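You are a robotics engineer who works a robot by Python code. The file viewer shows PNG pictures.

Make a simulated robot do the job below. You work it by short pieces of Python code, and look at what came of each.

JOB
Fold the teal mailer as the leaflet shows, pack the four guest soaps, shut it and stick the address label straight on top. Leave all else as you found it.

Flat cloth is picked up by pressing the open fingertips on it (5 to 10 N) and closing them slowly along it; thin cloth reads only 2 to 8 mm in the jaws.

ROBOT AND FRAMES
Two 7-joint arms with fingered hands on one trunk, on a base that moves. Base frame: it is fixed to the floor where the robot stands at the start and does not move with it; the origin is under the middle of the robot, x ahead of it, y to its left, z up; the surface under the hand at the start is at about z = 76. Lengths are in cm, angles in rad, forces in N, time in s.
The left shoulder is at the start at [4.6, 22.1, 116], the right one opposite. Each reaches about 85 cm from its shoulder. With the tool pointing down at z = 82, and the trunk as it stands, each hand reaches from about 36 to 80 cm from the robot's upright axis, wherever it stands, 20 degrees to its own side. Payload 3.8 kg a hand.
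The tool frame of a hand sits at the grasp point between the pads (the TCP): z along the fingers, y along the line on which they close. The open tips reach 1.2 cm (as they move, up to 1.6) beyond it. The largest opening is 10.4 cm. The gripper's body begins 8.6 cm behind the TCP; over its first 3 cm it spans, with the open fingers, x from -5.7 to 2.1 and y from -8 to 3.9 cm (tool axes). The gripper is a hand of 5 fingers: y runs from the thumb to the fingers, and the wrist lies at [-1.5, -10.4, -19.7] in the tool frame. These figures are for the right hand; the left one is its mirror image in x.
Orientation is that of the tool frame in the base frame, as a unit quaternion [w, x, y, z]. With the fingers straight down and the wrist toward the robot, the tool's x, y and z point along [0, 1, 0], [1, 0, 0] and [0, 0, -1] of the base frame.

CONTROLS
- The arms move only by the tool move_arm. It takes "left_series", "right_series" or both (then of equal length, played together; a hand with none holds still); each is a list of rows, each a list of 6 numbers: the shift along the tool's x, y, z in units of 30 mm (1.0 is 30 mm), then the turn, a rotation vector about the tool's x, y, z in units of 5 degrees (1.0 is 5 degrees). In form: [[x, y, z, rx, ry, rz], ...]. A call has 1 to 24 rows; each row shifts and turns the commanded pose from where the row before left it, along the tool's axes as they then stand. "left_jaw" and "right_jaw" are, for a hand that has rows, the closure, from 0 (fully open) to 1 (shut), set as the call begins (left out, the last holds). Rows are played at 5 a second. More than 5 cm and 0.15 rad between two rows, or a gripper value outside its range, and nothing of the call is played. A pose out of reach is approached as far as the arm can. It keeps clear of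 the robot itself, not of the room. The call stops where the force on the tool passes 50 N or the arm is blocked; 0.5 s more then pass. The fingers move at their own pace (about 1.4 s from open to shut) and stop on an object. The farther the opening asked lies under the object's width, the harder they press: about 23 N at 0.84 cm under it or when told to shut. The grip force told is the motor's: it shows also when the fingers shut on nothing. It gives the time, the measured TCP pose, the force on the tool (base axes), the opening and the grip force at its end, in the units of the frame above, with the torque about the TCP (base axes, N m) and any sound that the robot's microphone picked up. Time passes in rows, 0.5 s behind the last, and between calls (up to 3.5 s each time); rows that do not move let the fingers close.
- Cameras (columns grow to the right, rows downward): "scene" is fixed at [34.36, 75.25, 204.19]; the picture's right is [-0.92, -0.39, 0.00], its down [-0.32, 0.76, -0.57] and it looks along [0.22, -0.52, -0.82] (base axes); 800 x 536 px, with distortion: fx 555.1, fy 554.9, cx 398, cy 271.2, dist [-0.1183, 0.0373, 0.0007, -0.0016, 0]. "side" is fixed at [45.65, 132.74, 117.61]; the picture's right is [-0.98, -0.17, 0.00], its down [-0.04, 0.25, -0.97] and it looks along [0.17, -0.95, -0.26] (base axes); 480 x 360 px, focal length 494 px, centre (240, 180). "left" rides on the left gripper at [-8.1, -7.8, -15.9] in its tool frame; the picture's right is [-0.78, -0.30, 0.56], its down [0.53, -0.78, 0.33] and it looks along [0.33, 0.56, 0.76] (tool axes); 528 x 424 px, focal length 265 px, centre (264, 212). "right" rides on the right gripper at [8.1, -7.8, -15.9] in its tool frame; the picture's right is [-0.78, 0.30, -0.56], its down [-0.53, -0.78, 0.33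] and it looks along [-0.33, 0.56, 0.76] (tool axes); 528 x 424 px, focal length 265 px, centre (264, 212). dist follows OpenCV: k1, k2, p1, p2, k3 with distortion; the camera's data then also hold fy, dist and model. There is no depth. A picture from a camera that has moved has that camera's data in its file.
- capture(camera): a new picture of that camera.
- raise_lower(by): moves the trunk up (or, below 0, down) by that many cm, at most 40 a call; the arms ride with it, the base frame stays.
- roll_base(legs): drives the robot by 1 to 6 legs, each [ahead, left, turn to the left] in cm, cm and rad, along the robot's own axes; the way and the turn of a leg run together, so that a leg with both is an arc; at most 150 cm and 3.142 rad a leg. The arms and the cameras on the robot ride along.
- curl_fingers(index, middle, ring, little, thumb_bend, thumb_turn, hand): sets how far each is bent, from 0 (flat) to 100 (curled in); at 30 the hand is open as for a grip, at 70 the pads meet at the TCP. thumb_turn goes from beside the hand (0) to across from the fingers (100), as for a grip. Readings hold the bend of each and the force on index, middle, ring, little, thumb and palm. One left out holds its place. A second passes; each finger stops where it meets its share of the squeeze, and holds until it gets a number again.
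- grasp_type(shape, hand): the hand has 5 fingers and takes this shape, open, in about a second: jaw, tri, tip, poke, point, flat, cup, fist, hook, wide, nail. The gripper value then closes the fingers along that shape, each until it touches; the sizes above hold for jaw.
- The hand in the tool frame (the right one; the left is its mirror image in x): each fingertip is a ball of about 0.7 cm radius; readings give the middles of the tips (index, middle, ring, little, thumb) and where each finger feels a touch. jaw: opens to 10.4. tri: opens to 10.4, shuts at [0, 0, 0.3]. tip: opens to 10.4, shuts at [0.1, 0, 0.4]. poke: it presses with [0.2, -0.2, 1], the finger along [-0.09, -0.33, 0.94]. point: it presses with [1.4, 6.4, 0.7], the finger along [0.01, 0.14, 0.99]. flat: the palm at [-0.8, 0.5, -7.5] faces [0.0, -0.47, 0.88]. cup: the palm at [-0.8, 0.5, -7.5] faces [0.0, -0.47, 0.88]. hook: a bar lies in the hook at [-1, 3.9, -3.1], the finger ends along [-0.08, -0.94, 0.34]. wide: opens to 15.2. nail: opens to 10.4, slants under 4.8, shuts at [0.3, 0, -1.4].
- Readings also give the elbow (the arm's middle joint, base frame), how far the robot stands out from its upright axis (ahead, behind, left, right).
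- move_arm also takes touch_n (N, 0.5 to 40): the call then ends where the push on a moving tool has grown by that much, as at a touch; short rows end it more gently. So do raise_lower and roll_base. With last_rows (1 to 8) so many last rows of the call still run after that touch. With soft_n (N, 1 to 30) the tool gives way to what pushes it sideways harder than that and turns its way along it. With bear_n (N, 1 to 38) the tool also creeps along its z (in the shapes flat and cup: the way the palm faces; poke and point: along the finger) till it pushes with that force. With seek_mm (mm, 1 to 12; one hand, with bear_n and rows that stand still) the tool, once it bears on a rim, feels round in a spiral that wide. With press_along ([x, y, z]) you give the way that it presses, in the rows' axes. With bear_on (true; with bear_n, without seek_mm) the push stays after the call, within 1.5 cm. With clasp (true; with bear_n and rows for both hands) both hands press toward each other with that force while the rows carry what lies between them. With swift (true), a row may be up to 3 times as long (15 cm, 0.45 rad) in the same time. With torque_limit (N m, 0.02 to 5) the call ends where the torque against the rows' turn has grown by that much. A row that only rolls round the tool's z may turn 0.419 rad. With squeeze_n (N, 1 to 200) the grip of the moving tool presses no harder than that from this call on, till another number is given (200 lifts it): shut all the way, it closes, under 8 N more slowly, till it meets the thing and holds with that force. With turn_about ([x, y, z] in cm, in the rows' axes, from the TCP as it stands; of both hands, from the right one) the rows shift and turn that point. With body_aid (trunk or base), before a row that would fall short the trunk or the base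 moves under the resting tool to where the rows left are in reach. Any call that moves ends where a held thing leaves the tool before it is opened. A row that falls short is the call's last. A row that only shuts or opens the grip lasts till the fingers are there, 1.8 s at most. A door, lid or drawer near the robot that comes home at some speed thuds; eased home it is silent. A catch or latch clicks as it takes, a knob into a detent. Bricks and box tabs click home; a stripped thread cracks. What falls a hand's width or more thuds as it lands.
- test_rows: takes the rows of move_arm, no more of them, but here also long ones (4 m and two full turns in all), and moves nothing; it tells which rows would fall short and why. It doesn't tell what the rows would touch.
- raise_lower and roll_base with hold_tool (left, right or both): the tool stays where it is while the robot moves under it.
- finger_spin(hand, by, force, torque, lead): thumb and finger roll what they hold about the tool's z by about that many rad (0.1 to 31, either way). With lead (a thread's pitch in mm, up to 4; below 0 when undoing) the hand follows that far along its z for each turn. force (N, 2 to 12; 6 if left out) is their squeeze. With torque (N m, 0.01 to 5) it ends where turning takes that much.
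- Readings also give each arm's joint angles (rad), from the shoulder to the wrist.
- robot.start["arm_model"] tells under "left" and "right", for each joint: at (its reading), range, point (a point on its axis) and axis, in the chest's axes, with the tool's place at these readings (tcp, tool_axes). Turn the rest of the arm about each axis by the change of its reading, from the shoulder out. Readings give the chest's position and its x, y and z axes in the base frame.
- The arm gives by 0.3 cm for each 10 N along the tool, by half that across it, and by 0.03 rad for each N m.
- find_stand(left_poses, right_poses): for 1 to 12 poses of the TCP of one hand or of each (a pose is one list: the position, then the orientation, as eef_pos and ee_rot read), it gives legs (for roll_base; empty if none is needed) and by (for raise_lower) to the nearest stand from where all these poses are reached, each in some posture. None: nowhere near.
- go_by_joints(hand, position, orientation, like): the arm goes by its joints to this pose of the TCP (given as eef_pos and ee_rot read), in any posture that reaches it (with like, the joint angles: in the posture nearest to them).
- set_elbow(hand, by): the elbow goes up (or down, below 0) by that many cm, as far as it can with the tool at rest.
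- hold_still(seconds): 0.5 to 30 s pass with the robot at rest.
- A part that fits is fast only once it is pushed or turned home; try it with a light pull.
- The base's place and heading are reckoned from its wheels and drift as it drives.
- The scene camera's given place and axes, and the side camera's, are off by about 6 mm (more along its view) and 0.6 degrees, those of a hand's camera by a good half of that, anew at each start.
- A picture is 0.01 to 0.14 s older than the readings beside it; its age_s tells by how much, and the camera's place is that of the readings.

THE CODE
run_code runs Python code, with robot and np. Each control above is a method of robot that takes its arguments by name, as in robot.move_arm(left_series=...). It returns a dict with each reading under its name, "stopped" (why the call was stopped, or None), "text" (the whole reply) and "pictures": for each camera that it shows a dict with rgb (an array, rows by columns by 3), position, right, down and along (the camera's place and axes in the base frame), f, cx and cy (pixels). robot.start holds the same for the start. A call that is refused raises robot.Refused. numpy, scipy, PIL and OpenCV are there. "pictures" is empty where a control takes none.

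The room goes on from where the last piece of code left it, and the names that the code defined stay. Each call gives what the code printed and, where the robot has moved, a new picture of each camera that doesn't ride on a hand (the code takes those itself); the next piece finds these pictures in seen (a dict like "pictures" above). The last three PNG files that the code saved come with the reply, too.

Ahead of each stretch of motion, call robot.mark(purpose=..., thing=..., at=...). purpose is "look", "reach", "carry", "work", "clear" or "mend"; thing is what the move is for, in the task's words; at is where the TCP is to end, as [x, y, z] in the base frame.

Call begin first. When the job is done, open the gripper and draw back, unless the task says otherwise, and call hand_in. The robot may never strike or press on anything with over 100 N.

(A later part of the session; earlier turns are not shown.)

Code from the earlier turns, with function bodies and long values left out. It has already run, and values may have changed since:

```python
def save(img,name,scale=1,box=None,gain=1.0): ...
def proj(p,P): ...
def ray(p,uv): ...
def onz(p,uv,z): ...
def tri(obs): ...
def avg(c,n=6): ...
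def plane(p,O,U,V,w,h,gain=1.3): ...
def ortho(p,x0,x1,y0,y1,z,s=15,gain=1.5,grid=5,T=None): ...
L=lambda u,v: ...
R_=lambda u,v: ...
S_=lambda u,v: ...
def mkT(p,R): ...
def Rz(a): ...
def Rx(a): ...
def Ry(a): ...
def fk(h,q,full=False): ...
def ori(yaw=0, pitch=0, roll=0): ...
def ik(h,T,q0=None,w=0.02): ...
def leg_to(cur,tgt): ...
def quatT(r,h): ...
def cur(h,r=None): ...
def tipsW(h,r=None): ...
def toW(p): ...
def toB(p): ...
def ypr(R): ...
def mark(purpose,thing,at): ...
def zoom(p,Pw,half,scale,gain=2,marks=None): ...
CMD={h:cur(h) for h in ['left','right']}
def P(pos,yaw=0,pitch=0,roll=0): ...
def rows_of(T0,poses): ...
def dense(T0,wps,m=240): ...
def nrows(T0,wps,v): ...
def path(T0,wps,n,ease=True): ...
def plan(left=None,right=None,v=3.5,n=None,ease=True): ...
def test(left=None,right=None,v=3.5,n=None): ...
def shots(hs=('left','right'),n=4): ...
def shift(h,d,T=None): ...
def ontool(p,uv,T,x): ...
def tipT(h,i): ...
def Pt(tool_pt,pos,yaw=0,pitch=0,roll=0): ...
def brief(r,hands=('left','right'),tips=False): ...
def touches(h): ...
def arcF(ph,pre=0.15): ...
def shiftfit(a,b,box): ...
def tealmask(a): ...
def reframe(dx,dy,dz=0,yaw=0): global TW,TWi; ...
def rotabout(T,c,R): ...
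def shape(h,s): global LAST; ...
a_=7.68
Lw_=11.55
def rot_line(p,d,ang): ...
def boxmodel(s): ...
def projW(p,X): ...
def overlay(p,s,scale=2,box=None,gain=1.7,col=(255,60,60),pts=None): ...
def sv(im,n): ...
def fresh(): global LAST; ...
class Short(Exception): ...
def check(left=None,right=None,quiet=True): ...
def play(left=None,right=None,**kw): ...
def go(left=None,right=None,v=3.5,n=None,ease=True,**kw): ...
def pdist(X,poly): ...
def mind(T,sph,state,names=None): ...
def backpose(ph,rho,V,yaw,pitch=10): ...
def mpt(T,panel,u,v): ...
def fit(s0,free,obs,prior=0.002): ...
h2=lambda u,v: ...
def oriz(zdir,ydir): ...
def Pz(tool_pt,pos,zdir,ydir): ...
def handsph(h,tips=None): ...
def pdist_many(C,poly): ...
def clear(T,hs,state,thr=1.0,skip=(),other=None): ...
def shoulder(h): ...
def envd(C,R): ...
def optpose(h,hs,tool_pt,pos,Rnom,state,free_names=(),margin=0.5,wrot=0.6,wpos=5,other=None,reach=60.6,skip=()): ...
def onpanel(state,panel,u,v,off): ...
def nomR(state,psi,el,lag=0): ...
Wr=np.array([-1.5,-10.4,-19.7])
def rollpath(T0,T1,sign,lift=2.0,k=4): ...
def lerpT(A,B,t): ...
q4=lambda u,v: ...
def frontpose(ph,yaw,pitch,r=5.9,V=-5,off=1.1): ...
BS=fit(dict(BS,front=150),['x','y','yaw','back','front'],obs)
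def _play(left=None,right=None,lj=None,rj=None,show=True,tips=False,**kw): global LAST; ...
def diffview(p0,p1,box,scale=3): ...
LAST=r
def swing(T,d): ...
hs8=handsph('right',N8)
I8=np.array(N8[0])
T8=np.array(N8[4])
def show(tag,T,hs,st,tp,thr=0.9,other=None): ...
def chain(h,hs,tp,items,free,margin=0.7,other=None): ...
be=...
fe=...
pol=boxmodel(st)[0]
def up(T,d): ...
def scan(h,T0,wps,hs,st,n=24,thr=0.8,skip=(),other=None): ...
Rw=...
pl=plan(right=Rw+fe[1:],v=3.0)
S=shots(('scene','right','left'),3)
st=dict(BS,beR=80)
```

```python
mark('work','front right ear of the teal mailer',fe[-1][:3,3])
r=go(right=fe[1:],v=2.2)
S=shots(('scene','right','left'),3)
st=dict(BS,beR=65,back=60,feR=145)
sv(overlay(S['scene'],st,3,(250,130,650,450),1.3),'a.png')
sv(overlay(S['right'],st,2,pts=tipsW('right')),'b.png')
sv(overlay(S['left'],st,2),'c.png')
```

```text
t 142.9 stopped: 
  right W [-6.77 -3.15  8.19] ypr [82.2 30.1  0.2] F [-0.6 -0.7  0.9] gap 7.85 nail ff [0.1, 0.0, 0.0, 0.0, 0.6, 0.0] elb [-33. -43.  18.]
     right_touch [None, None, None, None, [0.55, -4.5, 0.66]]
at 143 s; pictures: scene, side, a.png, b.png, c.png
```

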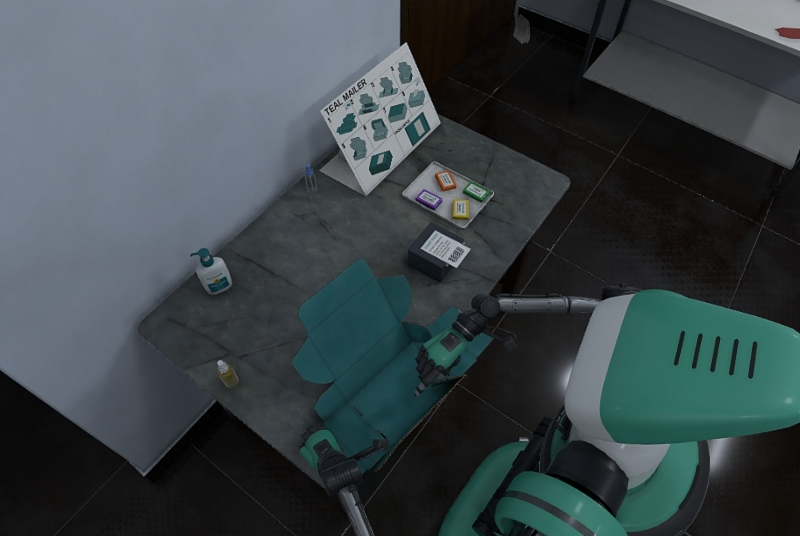

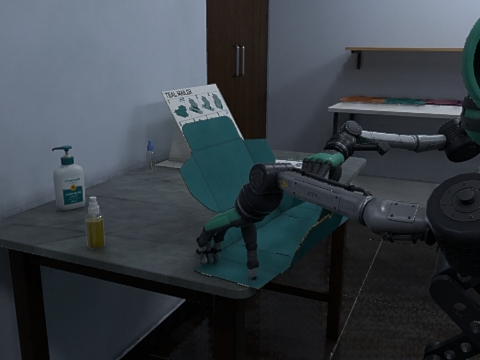

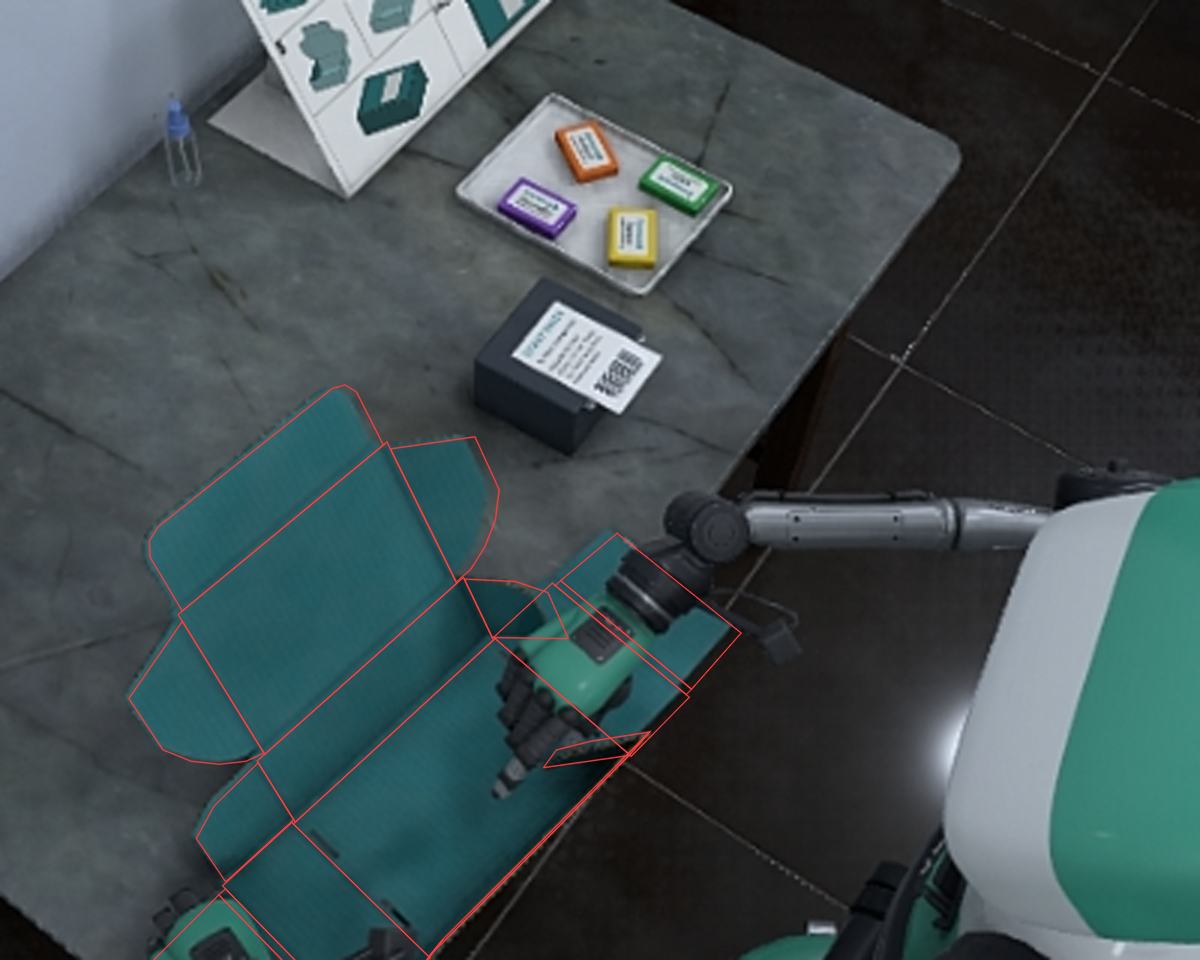

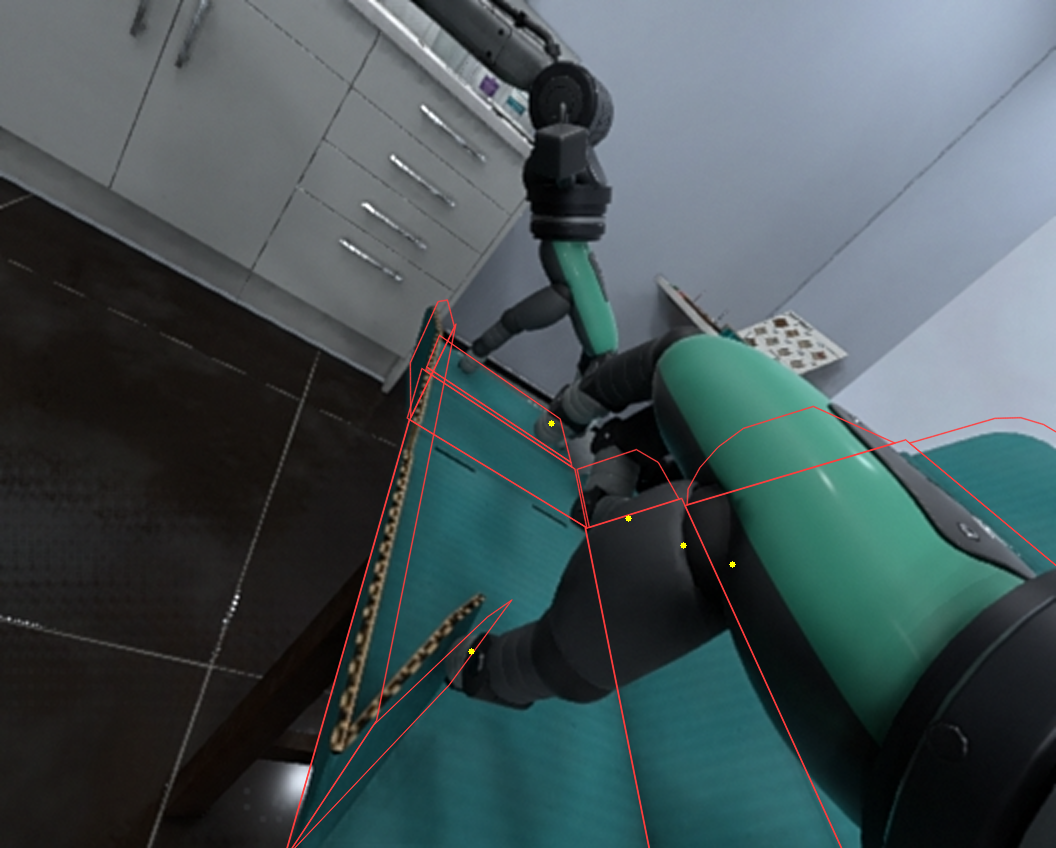

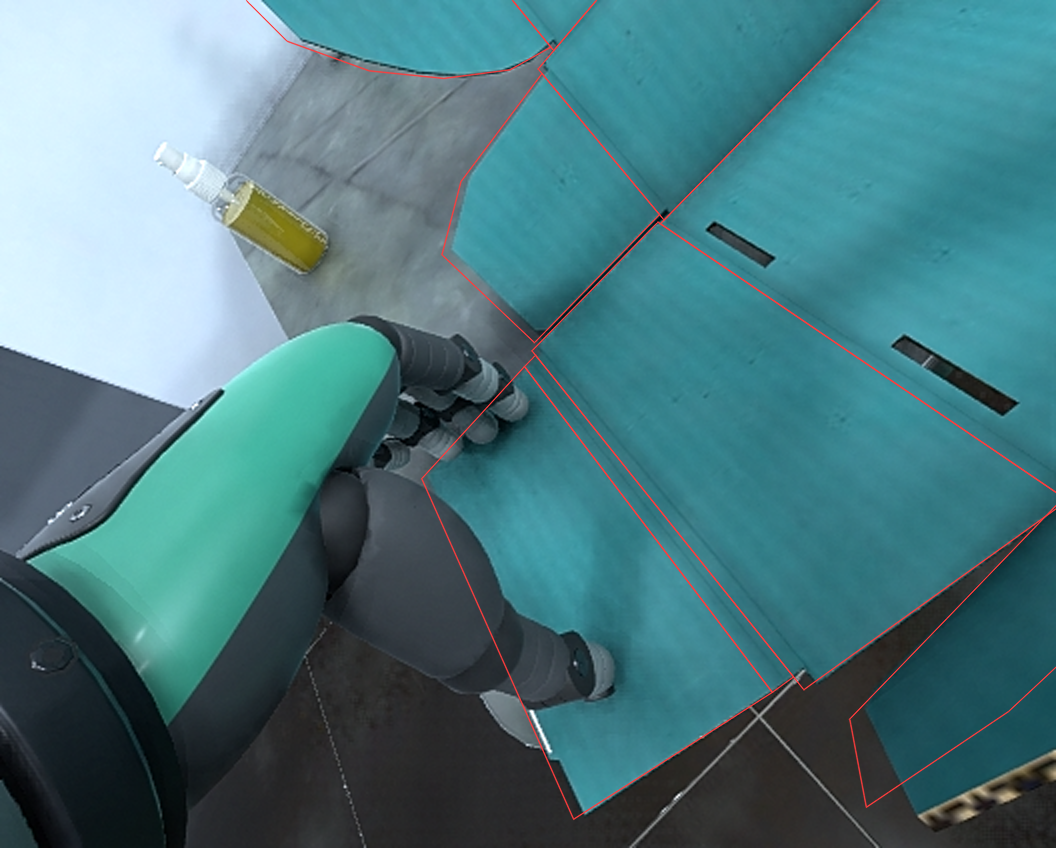

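```python
BS.update(back=59.5,beR=65,feR=70,front=76)
def BT(s=None): return boxmodel(s or BS)[1]['floor']
def mirror(T,s=None):
    B=BT(s); return B@np.diag([1,-1,1,1])@np.linalg.inv(B)@T@np.diag([-1,1,1,1])
hs8L=(hs8[0]*[-1,1,1,1],hs8[1]); I8L=I8*[-1,1,1]; T8L=T8*[-1,1,1]
Rhold=P([1.2,-5.0,1.4],80,0,0)
Rw=[Pt(T8,[-4.2,-9.2,5.7],82,22),Pt(T8,[-0.6,-9.6,4.6],81,8),up(Rhold,[0,0,0.9])]
scan('right',CMD['right'],Rw,hs8,BS,other=(cur('left'),handsph('left')))
print(clear(Rhold,hs8,BS,1.5),check(**plan(right=Rw+[Rhold])))
old=dict(BS,back=67); 
D=boxmodel(dict(BS,back=60))[1]['back']@np.linalg.inv(boxmodel(old)[1]['back'])
print(Lw_,len(be),len(fe))
for T in be:
    TL=mirror(D@T); p=(TL@np.r_[I8L,1])[:3]; q=np.linalg.inv(boxmodel(dict(BS,back=60))[1]['back'])@np.r_[p,1]
    ang=np.degrees(np.arctan2(q[2],q[1]-Lw_)); rad=np.hypot(q[2],q[1]-Lw_)
    a=ang+np.degrees(np.arcsin(0.85/rad))
    print(p.round(1),ypr(TL[:3,:3]).round(0),'h %.1f r %.1f ear %.0f'%(q[0]-a_,rad,a),clear(TL,hs8L,dict(BS,back=60,beL=max(0,a)),0.9,other=(Rhold,hs8)))
for T in fe:
    TL=mirror(T); p=(TL@np.r_[T8L,1])[:3]; q=np.linalg.inv(boxmodel(dict(BS,front=76))[1]['front'])@np.r_[p,1]
    ang=np.degrees(np.arctan2(q[2],q[1]-Lw_)); rad=np.hypot(q[2],q[1]-Lw_)
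    a=ang+np.degrees(np.arcsin(0.9/rad))
    print(p.round(1),ypr(TL[:3,:3]).round(0),'h %.1f r %.1f ear %.0f'%(-q[0]-a_,rad,a),clear(TL,hs8L,dict(BS,beL=65,feL=max(-12,a)),0.9,other=(Rhold,hs8)),np.linalg.norm((TL@[1.5,-10.4,-19.7,1])[:3]-shoulder('left')).round(1))
print(tipsW('left'))
```

```text
23 [ 1.2 -5.   2.3] {'floor': 't10 0.7'}
{'floor': 't10 -0.2', 'table': 't10 0.2'} True
11.55 8 9
[12.5 15.1  3.4] [-76.  10. -19.] h 4.6 r 5.8 ear -13 {'beL': 'i7 0.6', 'iwL': 't10 0.7', 'table': 't10 0.8'}
[10.2 15.7  4.6] [-77.  15. -35.] h 4.6 r 5.7 ear 14 {'beL': 'i10 0.0'}
[ 8.2 15.1  5.7] [-78.  20. -27.] h 4.6 r 5.6 ear 39 {'beL': 'i8 0.0'}
[ 6.5 13.6  6.6] [-75.  19. -18.] h 4.5 r 5.6 ear 64 {'beL': 'i8 0.0'}
[ 5.5 11.5  7. ] [-69.  14.  -9.] h 4.5 r 5.5 ear 88 {'beL': 'i10 0.0'}
[5.4 9.2 6.9] [-58.   8.  -6.] h 4.5 r 5.4 ear 113 {'beL': 'i10 0.0'}
[5.9 7.6 6.5] [-50.   7.  -5.] h 4.5 r 5.3 ear 133 {'beL': 'i10 0.0'}
[6.6 6.5 6.1] [-44.   6.  -4.] h 4.5 r 5.2 ear 148 {'beL': 'i10 0.0'}
[-12.   16.5   4.2] [-62.  30.   0.] h 4.9 r 5.6 ear -36 {} 35.7
[-9.8 17.7  4.6] [-64.  30.   0.] h 4.8 r 5.7 ear -9 {'feL': 't10 -0.0'} 38.0
[-7.3 17.7  5.1] [-68.  30.   0.] h 4.7 r 5.7 ear 16 {'feL': 't10 0.0'} 40.5
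[-5.2 16.6  5.5] [-72.  30.   0.] h 4.6 r 5.7 ear 40 {'feL': 't10 0.0'} 42.5
[-3.7 14.8  5.8] [-76.  30.   0.] h 4.5 r 5.7 ear 64 {'feL': 't10 0.0'} 44.0
[-3.1 12.6  6. ] [-82.  30.   0.] h 4.4 r 5.6 ear 88 {'feL': 't10 0.0'} 45.3
[-3.4 10.3  6. ] [-88.  30.   0.] h 4.4 r 5.5 ear 112 {'feL': 't10 0.0'} 45.9
[-4.3  8.7  5.8] [-92.  30.  -0.] h 4.5 r 5.5 ear 131 {'feL': 't10 0.0'} 45.9
[-5.5  7.6  5.6] [-94.  30.   0.] h 4.5 r 5.5 ear 148 {'feL': 't10 0.0'} 45.3
[[ 6.91519995 20.22948626  1.12099587]
 [ 7.43272437 21.84957831  0.95737973]
 [ 7.86557711 23.41065452  1.45243486]
 [ 8.25611168 24.96078441  2.87689267]
 [-2.59265604 23.99341678  0.95943634]]
at 143 s; pictures: scene, side
```

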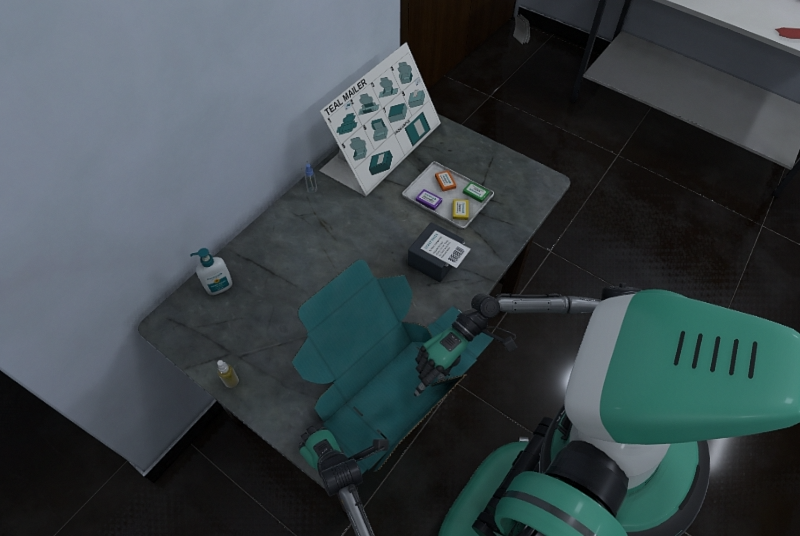

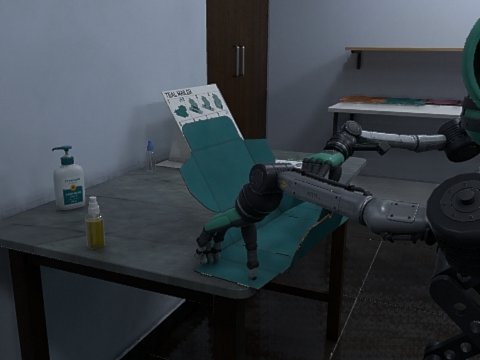

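```python
mark('reach','floor of the teal mailer (hold it down)',Rhold[:3,3])
r=go(right=Rw[:2]+[up(Rhold,[0,0,0.35])],v=2.6)
mark('work','floor of the teal mailer (hold it down)',Rhold[:3,3])
r=play(right=[CMD['right']]*4,bear_n=20,bear_on=True,tips=True)
S=shots(('scene','right','left'),3)
sv(overlay(S['scene'],BS,3,(250,130,650,450),1.3),'a.png')
sv(overlay(S['right'],BS,2,pts=tipsW('right')),'b.png')
sv(overlay(S['left'],BS,2),'c.png')
```

```text
t 145.1 stopped: 
  right W [ 1.16 -4.97  1.69] ypr [80.3 -0.   0. ] F [-0.4 -0.6  0.6] gap 7.89 nail ff [0.1, 0.0, 0.1, 0.0, 0.1, 0.0] elb [-24. -37.  20.]
   (right off plan by 0.40)
t 146.4 stopped: 
  right W [ 1.2  -4.87  1.31] ypr [80.3  0.5 -0.3] F [-2.6 -2.2 21.6] gap 8.26 nail ff [9.4, 0.1, 0.0, 0.0, 12.1, 0.1] elb [-24. -37.  20.]
    tipsW [[1.99, -0.44, 0.86], [2.0, -5.5, 5.97], [3.5, -6.0, 6.78], [4.64, -6.32, 7.54], [0.41, -9.71, 1.03]] 
    tool [[-0.03, 4.5, 0.49], [-0.93, -0.44, -4.66], [-2.49, -0.67, -5.46], [-3.68, -0.79, -6.22], [-0.04, -4.9, 0.23]]
     right_mean force [-1.76, -0.9, 14.02]
     right_still pressing with 20
     right_touch [[0.35, 5.0, 1.05], None, None, None, [0.43, -5.48, 1.0]]
at 146 s; pictures: scene, side, a.png, b.png, c.png
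```

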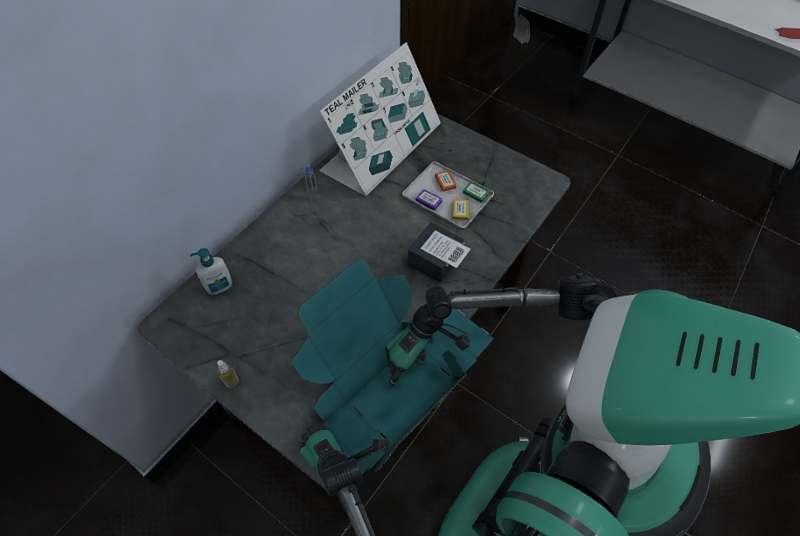

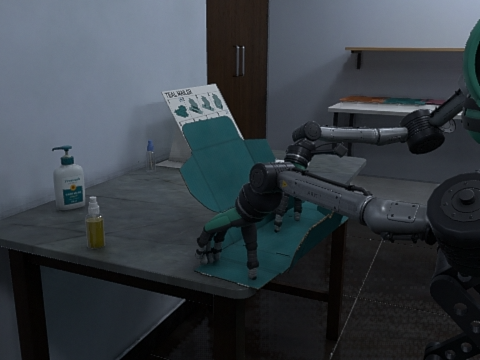

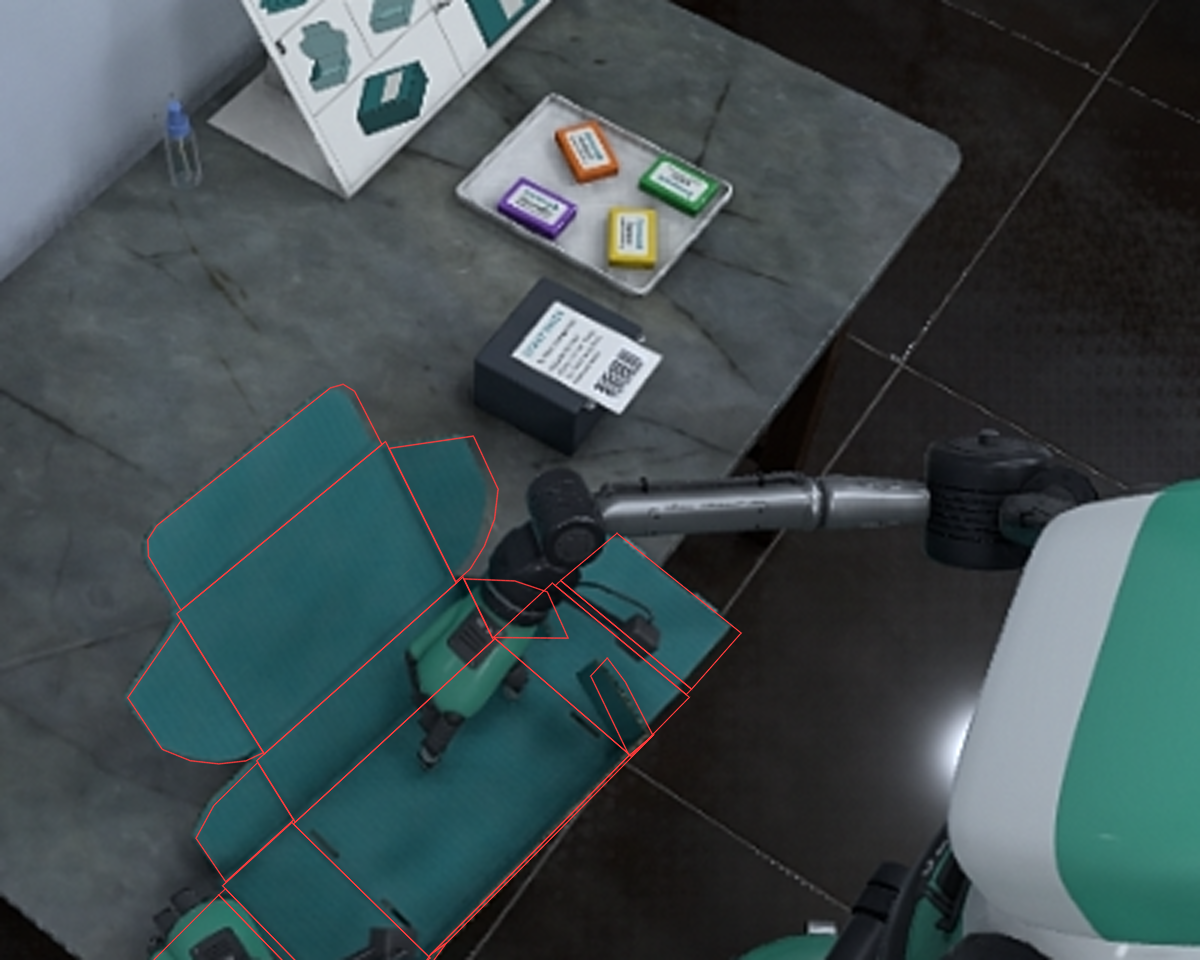

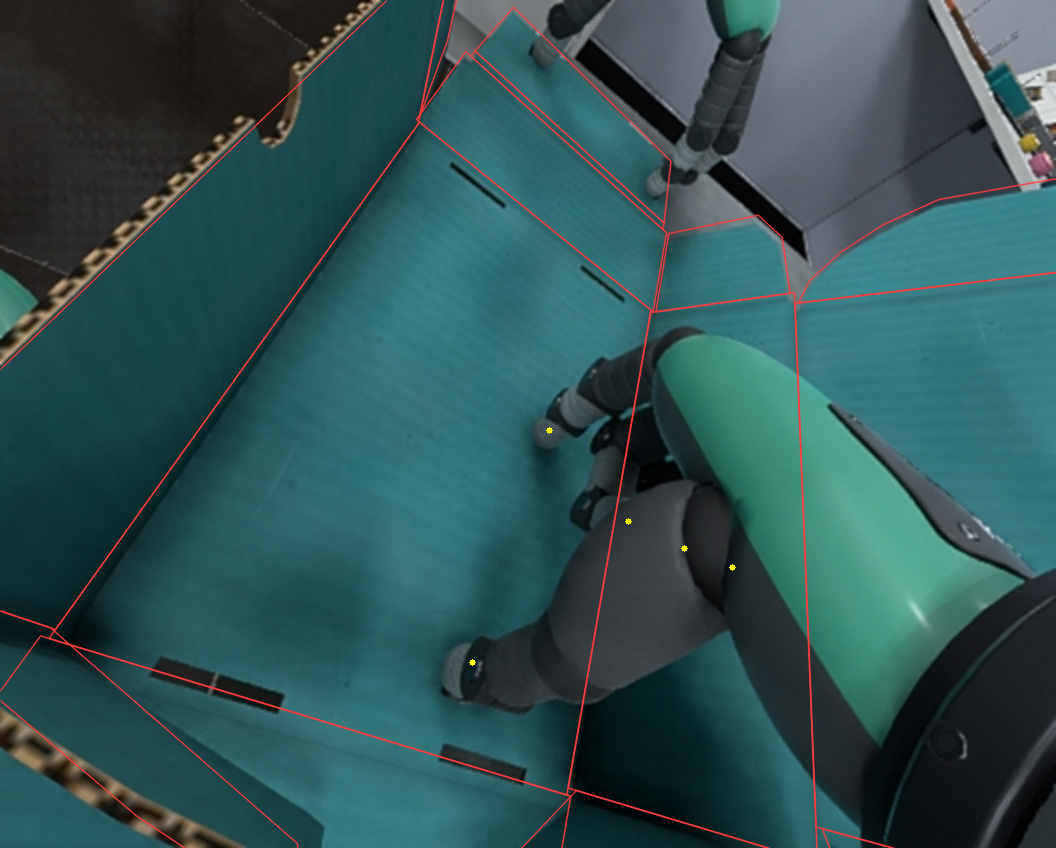

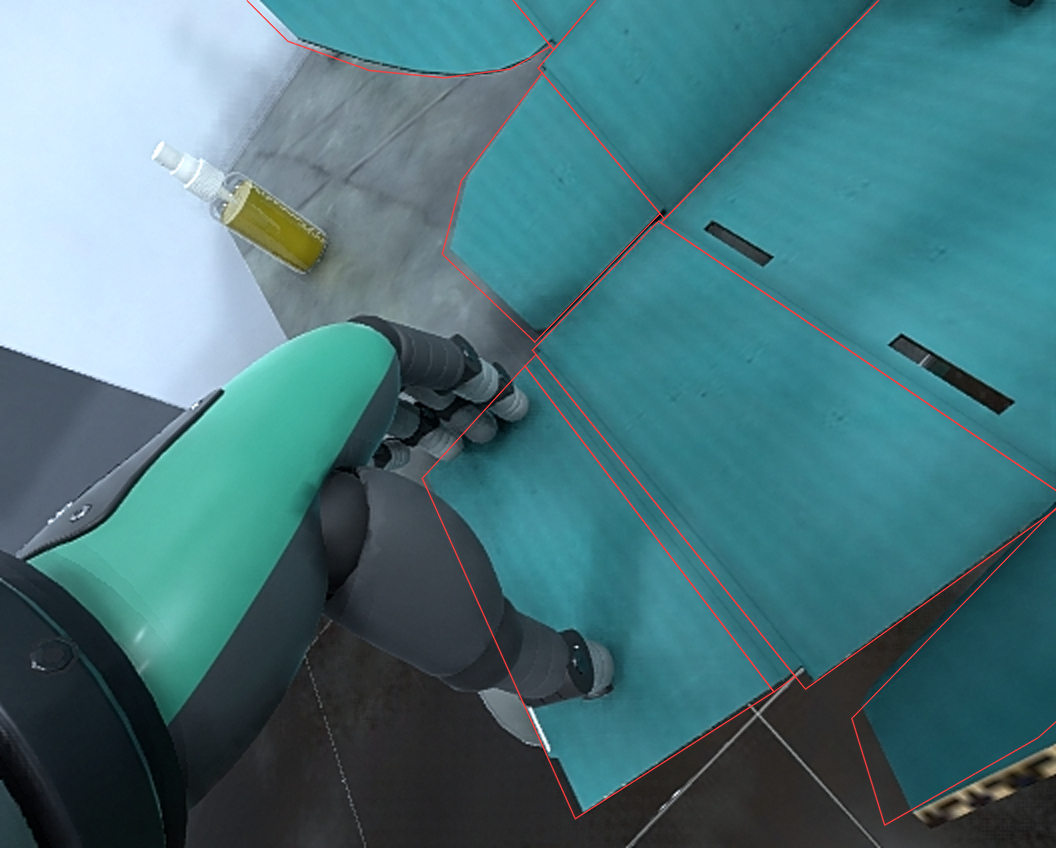

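```python
BS.update(feR=78)
beL=[mirror(D@T) for T in be]; feL=[mirror(T) for T in fe]
RO=(cur('right'),handsph('right'))
CMD['left']=cur('left')
L0=P([5.2,24.2,4.4],-40,4,-4)
Lw=[Pt(I8L,[12.4,19.6,3.8],-66,9,-14),Pt(I8L,[12.7,16.6,3.5],-74,10,-18),beL[0]]
hsJL=handsph('left')
scan('left',CMD['left'],[up(CMD['left'],[0.2,0.2,1.5]),L0],hsJL,BS,n=8,skip=('iwL','table','spL'))
scan('left',L0,Lw,hs8L,BS,n=16)
hsN0=handsph('left',np.array(LAST['right_fingertips'])*[-1,1,1]+np.array([[0,1.3,0],[0,0,0],[0,0,0],[0,0,0],[0,-1.1,0]]))
print(clear(L0,hsN0,BS,1.5))
print(check(**plan(left=[L0]+Lw+beL[1:])))
```

```text
14 [11.3 20.9  3. ] {'beL': 'i8 0.8'}
15 [11.2 19.7  2.8] {'beL': 'i7 0.6', 'iwL': 't10 0.7'}
{}
left hand would fall short: row 11, 12, 13, 14 (row 11: the arm is stretched; short by 2.3 cm and 0.105 rad; another posture of the arm reaches the last pose; with body_aid the robot looks for a place from which the rows are in reach)
False
at 146 s; pictures: scene, side
```

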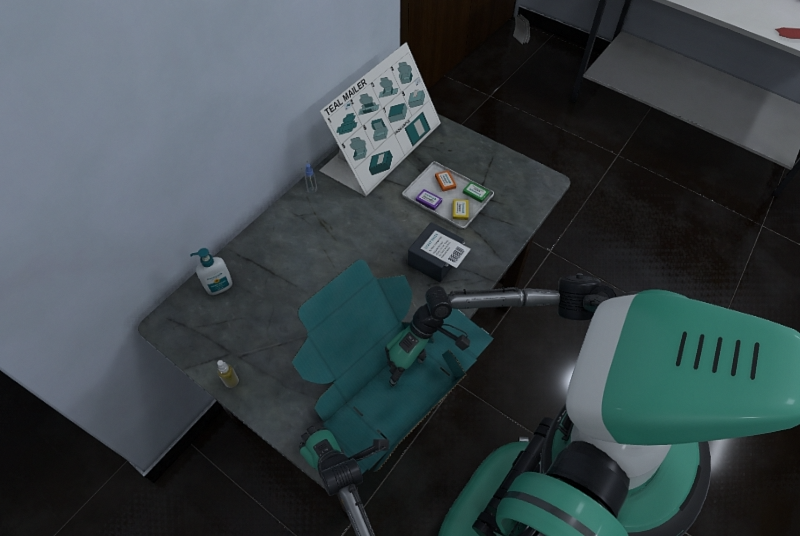

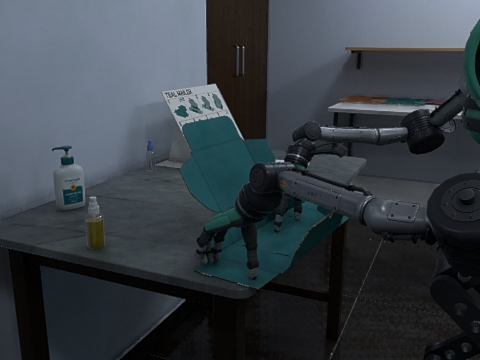

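```python
def earpt(s,w,side,ang,r=5.6,h=4.5,off=0.85):
    k=1 if side=='L' else -1; nm=('be' if w=='back' else 'fe')+side
    return onpanel(dict(s,**{nm:ang}),nm,(a_+h)*(1 if w=='back' else -1),k*(Lw_+r),-off)
for T in beL: print(np.linalg.norm((T@[1.5,-10.4,-19.7,1])[:3]-shoulder('left')).round(1),end=' ')
print()
sb=dict(BS,back=59)
nb=[]
for T,ang in zip(beL,(-12,14,39,64,88,113,133,148)):
    stt=dict(sb,beL=max(0,ang))
    Tn=optpose('left',hs8L,I8L,earpt(sb,'back','L',ang),T[:3,:3],stt,free_names=('i10','i8'),margin=0.5,other=RO,reach=59.8)
    nb.append(Tn); print(ang,(Tn@np.r_[I8L,1])[:3].round(1),ypr(Tn[:3,:3]).round(0),clear(Tn,hs8L,stt,0.9,other=RO),np.linalg.norm((Tn@[1.5,-10.4,-19.7,1])[:3]-shoulder('left')).round(1))
Lw=[Pt(I8L,[12.4,19.6,3.8],-62,9,-10),mkT(nb[0][:3,3]+[0.2,1.5,0.1],nb[0][:3,:3]),nb[0]]
scan('left',L0,Lw,hs8L,BS,n=16)
print(check(**plan(left=[L0]+Lw+nb[1:])))
```

```text
64.0 66.6 62.3 56.9 50.5 45.7 43.7 42.8 
-12 [12.4 15.1  3.2] [-63.   4. -17.] {'beL': 'i7 0.4'} 59.8
14 [10.3 15.7  4.5] [-51.   4. -36.] {'beL': 'i10 0.0'} 59.8
39 [ 8.2 15.1  5.7] [-69.  19. -29.] {'beL': 'i10 0.0'} 59.8
64 [ 6.5 13.7  6.6] [-75.  20. -18.] {'beL': 'i10 0.0'} 57.1
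88 [ 5.5 11.6  7.1] [-69.  14.  -9.] {'beL': 'i10 0.0'} 50.4
113 [5.3 9.1 7.1] [-58.   8.  -6.] {'beL': 'i10 0.0'} 45.5
133 [5.8 7.3 6.6] [-50.   7.  -5.] {'beL': 'i10 0.0'} 43.5
148 [6.5 6.1 6.1] [-44.   6.  -4.] {'beL': 'i10 0.0'} 42.6
13 [10.5 21.4  3.3] {'beL': 'i8 0.7'}
14 [10.5 20.4  3.3] {'beL': 'i7 0.8'}
15 [10.3 19.3  3.2] {'beL': 'i7 0.5'}
True
at 146 s; pictures: scene, side
```

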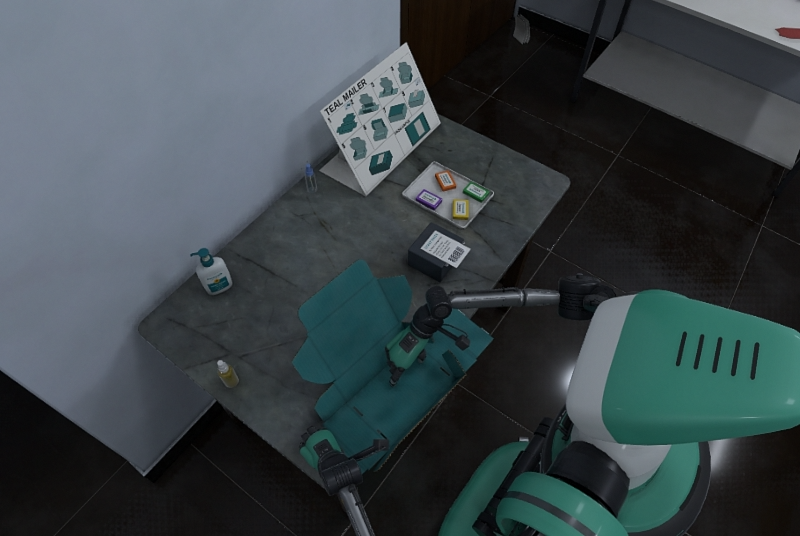

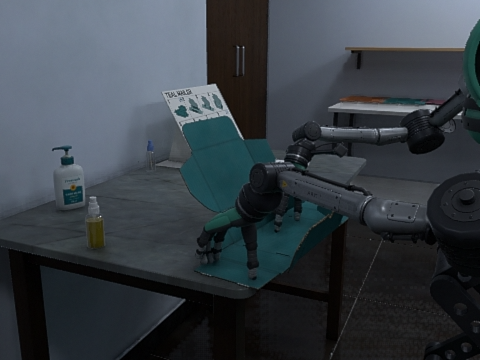

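```python
ors=[(-62,5,-17),(-60,10,-24),(-65,16,-24),(-70,18,-17),(-67,14,-9),(-58,8,-6),(-50,7,-5),(-44,6,-4)]
nb=[Pt(I8L,earpt(sb,'back','L',a),*o) for a,o in zip((-12,14,39,64,88,113,133,148),ors)]
for T,ang in zip(nb,(-12,14,39,64,88,113,133,148)): print(ang,clear(T,hs8L,dict(sb,beL=max(0,ang)),0.9,other=RO),np.linalg.norm((T@[1.5,-10.4,-19.7,1])[:3]-shoulder('left')).round(1))
Lw=[Pt(I8L,[12.4,19.6,3.8],-58,6,-12),up(nb[0],[0.2,1.5,0.1]),nb[0]]
assert check(**plan(left=[L0]+Lw+nb[1:]))
mark('reach','back left ear of the teal mailer',nb[0][:3,3])
r=go(left=[up(CMD['left'],[0.2,0.2,2.0]),up(L0,[0,0,0.6])],v=2.6)
shape('left','nail')
CMD['left']=cur('left')
r=go(left=Lw[:1],v=2.2,lj=0.23,tips=True)
S=shots(('scene','left'),3)
sv(overlay(S['scene'],BS,3,(250,200,650,520),1.3),'a.png')
sv(overlay(S['left'],BS,2,pts=tipsW('left')),'c.png')
print(LAST['right_ft_force'])
```

```text
-12 {'beL': 'i7 0.4'} 59.4
14 {'beL': 'i8 -0.2'} 58.5
39 {'beL': 'i8 -0.1'} 57.4
64 {'beL': 'i8 -0.0'} 54.9
88 {'beL': 'i10 0.0'} 50.0
113 {'beL': 'i10 0.0'} 45.6
133 {'beL': 'i10 0.0'} 43.5
148 {'beL': 'i10 0.0'} 42.6
   (left off plan by 1.31)
t 148.4 stopped: 
  left W [ 5.05 24.29  3.7 ] ypr [-39.7   2.9  -4.6] F [ 0.1 -0.6 -0.7] gap 8.63 jaw ff [0.0, 0.0, 0.0, 0.0, 0.1, 0.0] elb [-34.  40.  23.]
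t 149.3 stopped: 
  left W [ 5.17 24.38  3.72] ypr [-39.6   3.   -4.7] F [1.3 1.1 0.3] gap 10.21 nail ff [0.0, 0.0, 0.1, 0.1, 0.0, 0.0] elb [-34.  40.  23.]
    tipsW [[9.55, 20.73, 3.76], [5.55, 25.67, 7.82], [6.32, 27.18, 8.42], [6.69, 28.31, 8.87], [0.61, 28.03, 3.22]] 
    tool [[-0.03, 5.7, 0.26], [0.89, -0.31, -4.21], [2.49, -0.64, -4.96], [3.56, -1.04, -5.52], [-0.05, -5.86, 0.2]]
t 151.8 stopped: 
  left W [10.08 23.47  3.36] ypr [-58.3   5.8 -12.2] F [ 0.3 -0.  -0.3] gap 8.23 nail ff [0.1, 0.1, 0.1, 0.0, 0.0, 0.0] elb [-24.  34.  24.]
    tipsW [[12.29, 19.75, 3.22], [11.23, 25.11, 7.7], [12.5, 26.35, 8.15], [13.42, 27.25, 8.61], [7.76, 26.92, 2.53]] 
    tool [[-0.04, 4.29, 0.59], [0.88, -0.32, -4.69], [2.47, -0.63, -5.53], [3.6, -0.83, -6.27], [0.01, -4.22, 0.42]]
[-2.8, -0.5, 19.7]
at 152 s; pictures: scene, side, a.png, c.png
```

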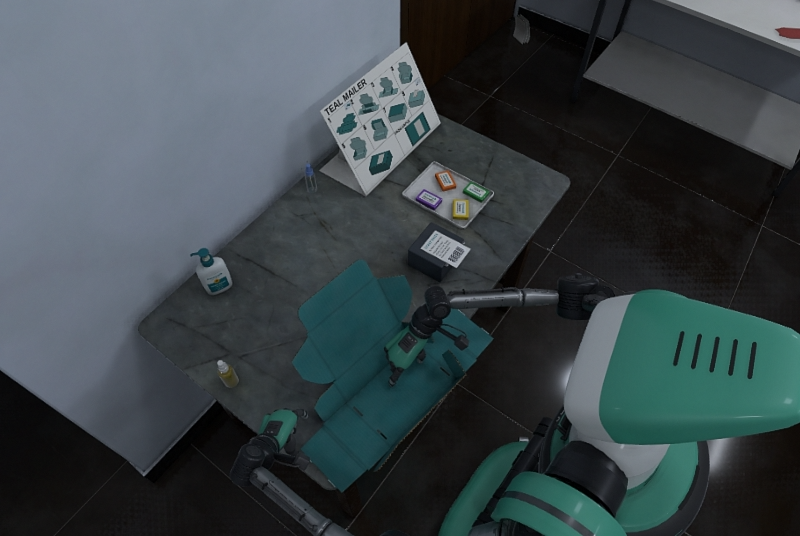

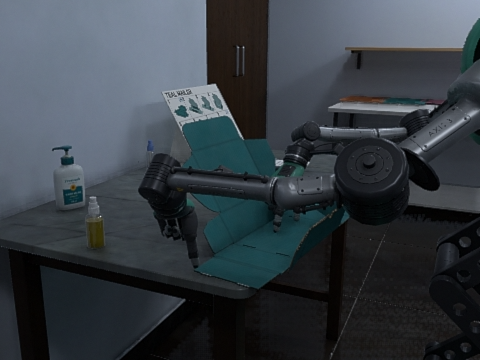

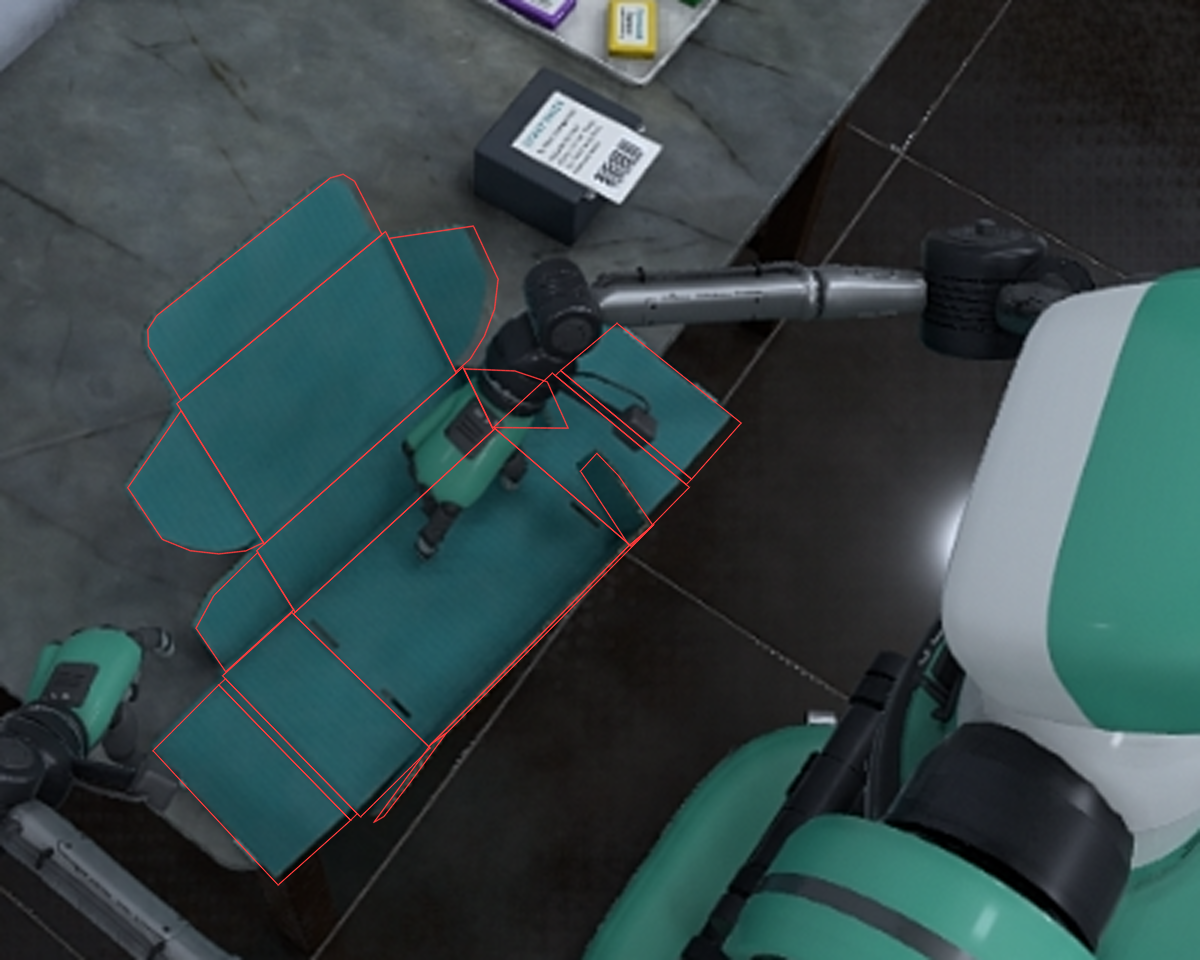

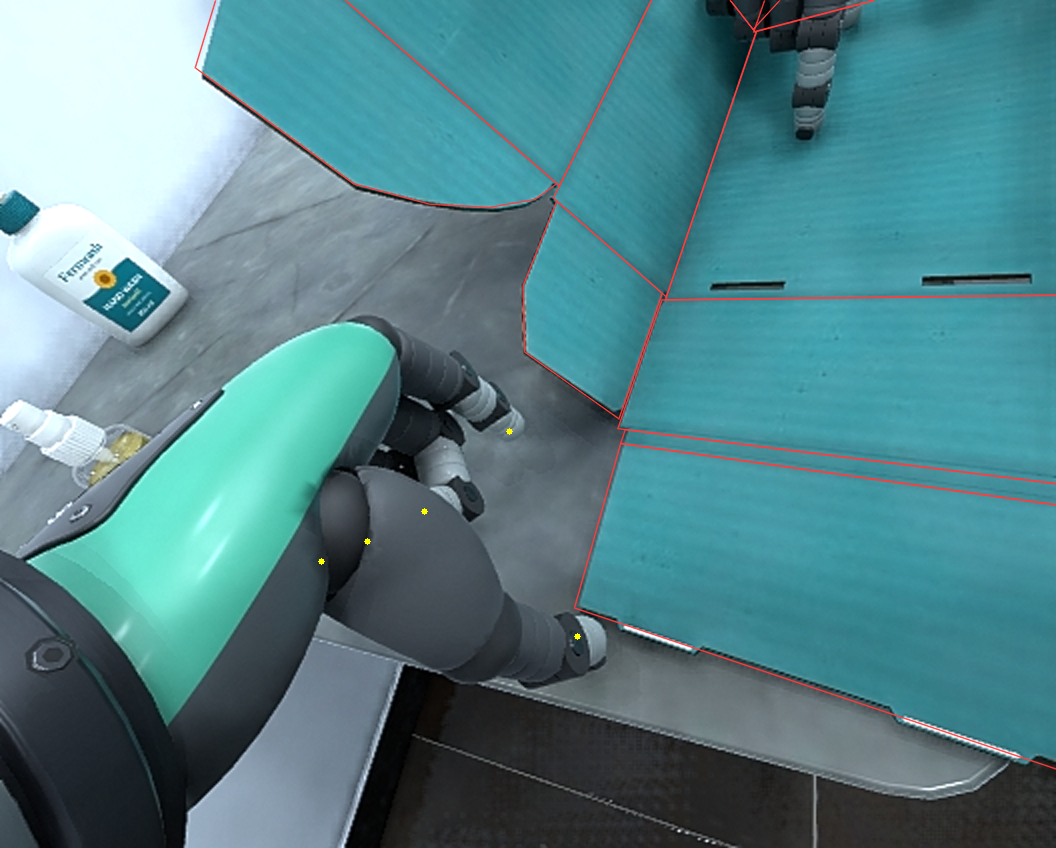

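```python
hsL=handsph('left'); IL8=np.array(LAST['left_fingertips'][0],float); TL8=np.array(LAST['left_fingertips'][4],float)
angs=(-12,14,39,64,88,113,133,150)
nb=[Pt(IL8,earpt(sb,'back','L',a),*o) for a,o in zip(angs,ors)]
for T,ang in zip(nb,angs): print(ang,clear(T,hsL,dict(sb,beL=max(0,ang)),0.9,other=RO),np.linalg.norm((T@[1.5,-10.4,-19.7,1])[:3]-shoulder('left')).round(1))
mark('work','back left ear of the teal mailer',nb[-1][:3,3])
r=go(left=[up(nb[0],[0.2,1.5,0.1])]+nb,v=2.0,tips=True)
S=shots(('scene','left','right'),3)
st=dict(BS,beL=145)
sv(overlay(S['scene'],st,3,(250,200,650,520),1.3),'a.png')
sv(overlay(S['right'],st,2,pts=tipsW('left')),'b.png')
sv(overlay(S['left'],st,2,pts=tipsW('left')),'c.png')
```

```text
-12 {'beL': 'i7 0.3'} 59.1
14 {'beL': 'i8 -0.3'} 58.1
39 {'beL': 'i8 -0.1'} 57.0
64 {'beL': 'i10 0.0'} 54.5
88 {'beL': 'i10 0.0'} 49.6
113 {'beL': 'i10 0.0'} 45.3
133 {'beL': 'i10 0.0'} 43.2
150 {'beL': 'i10 0.0'} 42.5
t 156.5 stopped: 
  left W [3.34 9.13 6.31] ypr [-43.8   6.4  -4.1] F [-0.   0.4  1. ] gap 8.39 nail ff [0.5, 0.1, 0.1, 0.1, 0.0, 0.0] elb [-32.  36.  20.]
    tipsW [[6.73, 5.8, 6.31], [3.57, 10.59, 10.86], [4.42, 12.05, 11.54], [5.03, 13.1, 12.17], [-0.17, 12.39, 5.46]] 
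    tool [[-0.06, 4.73, 0.53], [0.88, -0.32, -4.69], [2.47, -0.63, -5.53], [3.6, -0.83, -6.27], [-0.02, -4.85, 0.32]]
     left_touch [[-0.3, 5.22, 1.11], None, None, None, None]
at 157 s; pictures: scene, side, a.png, b.png, c.png
```

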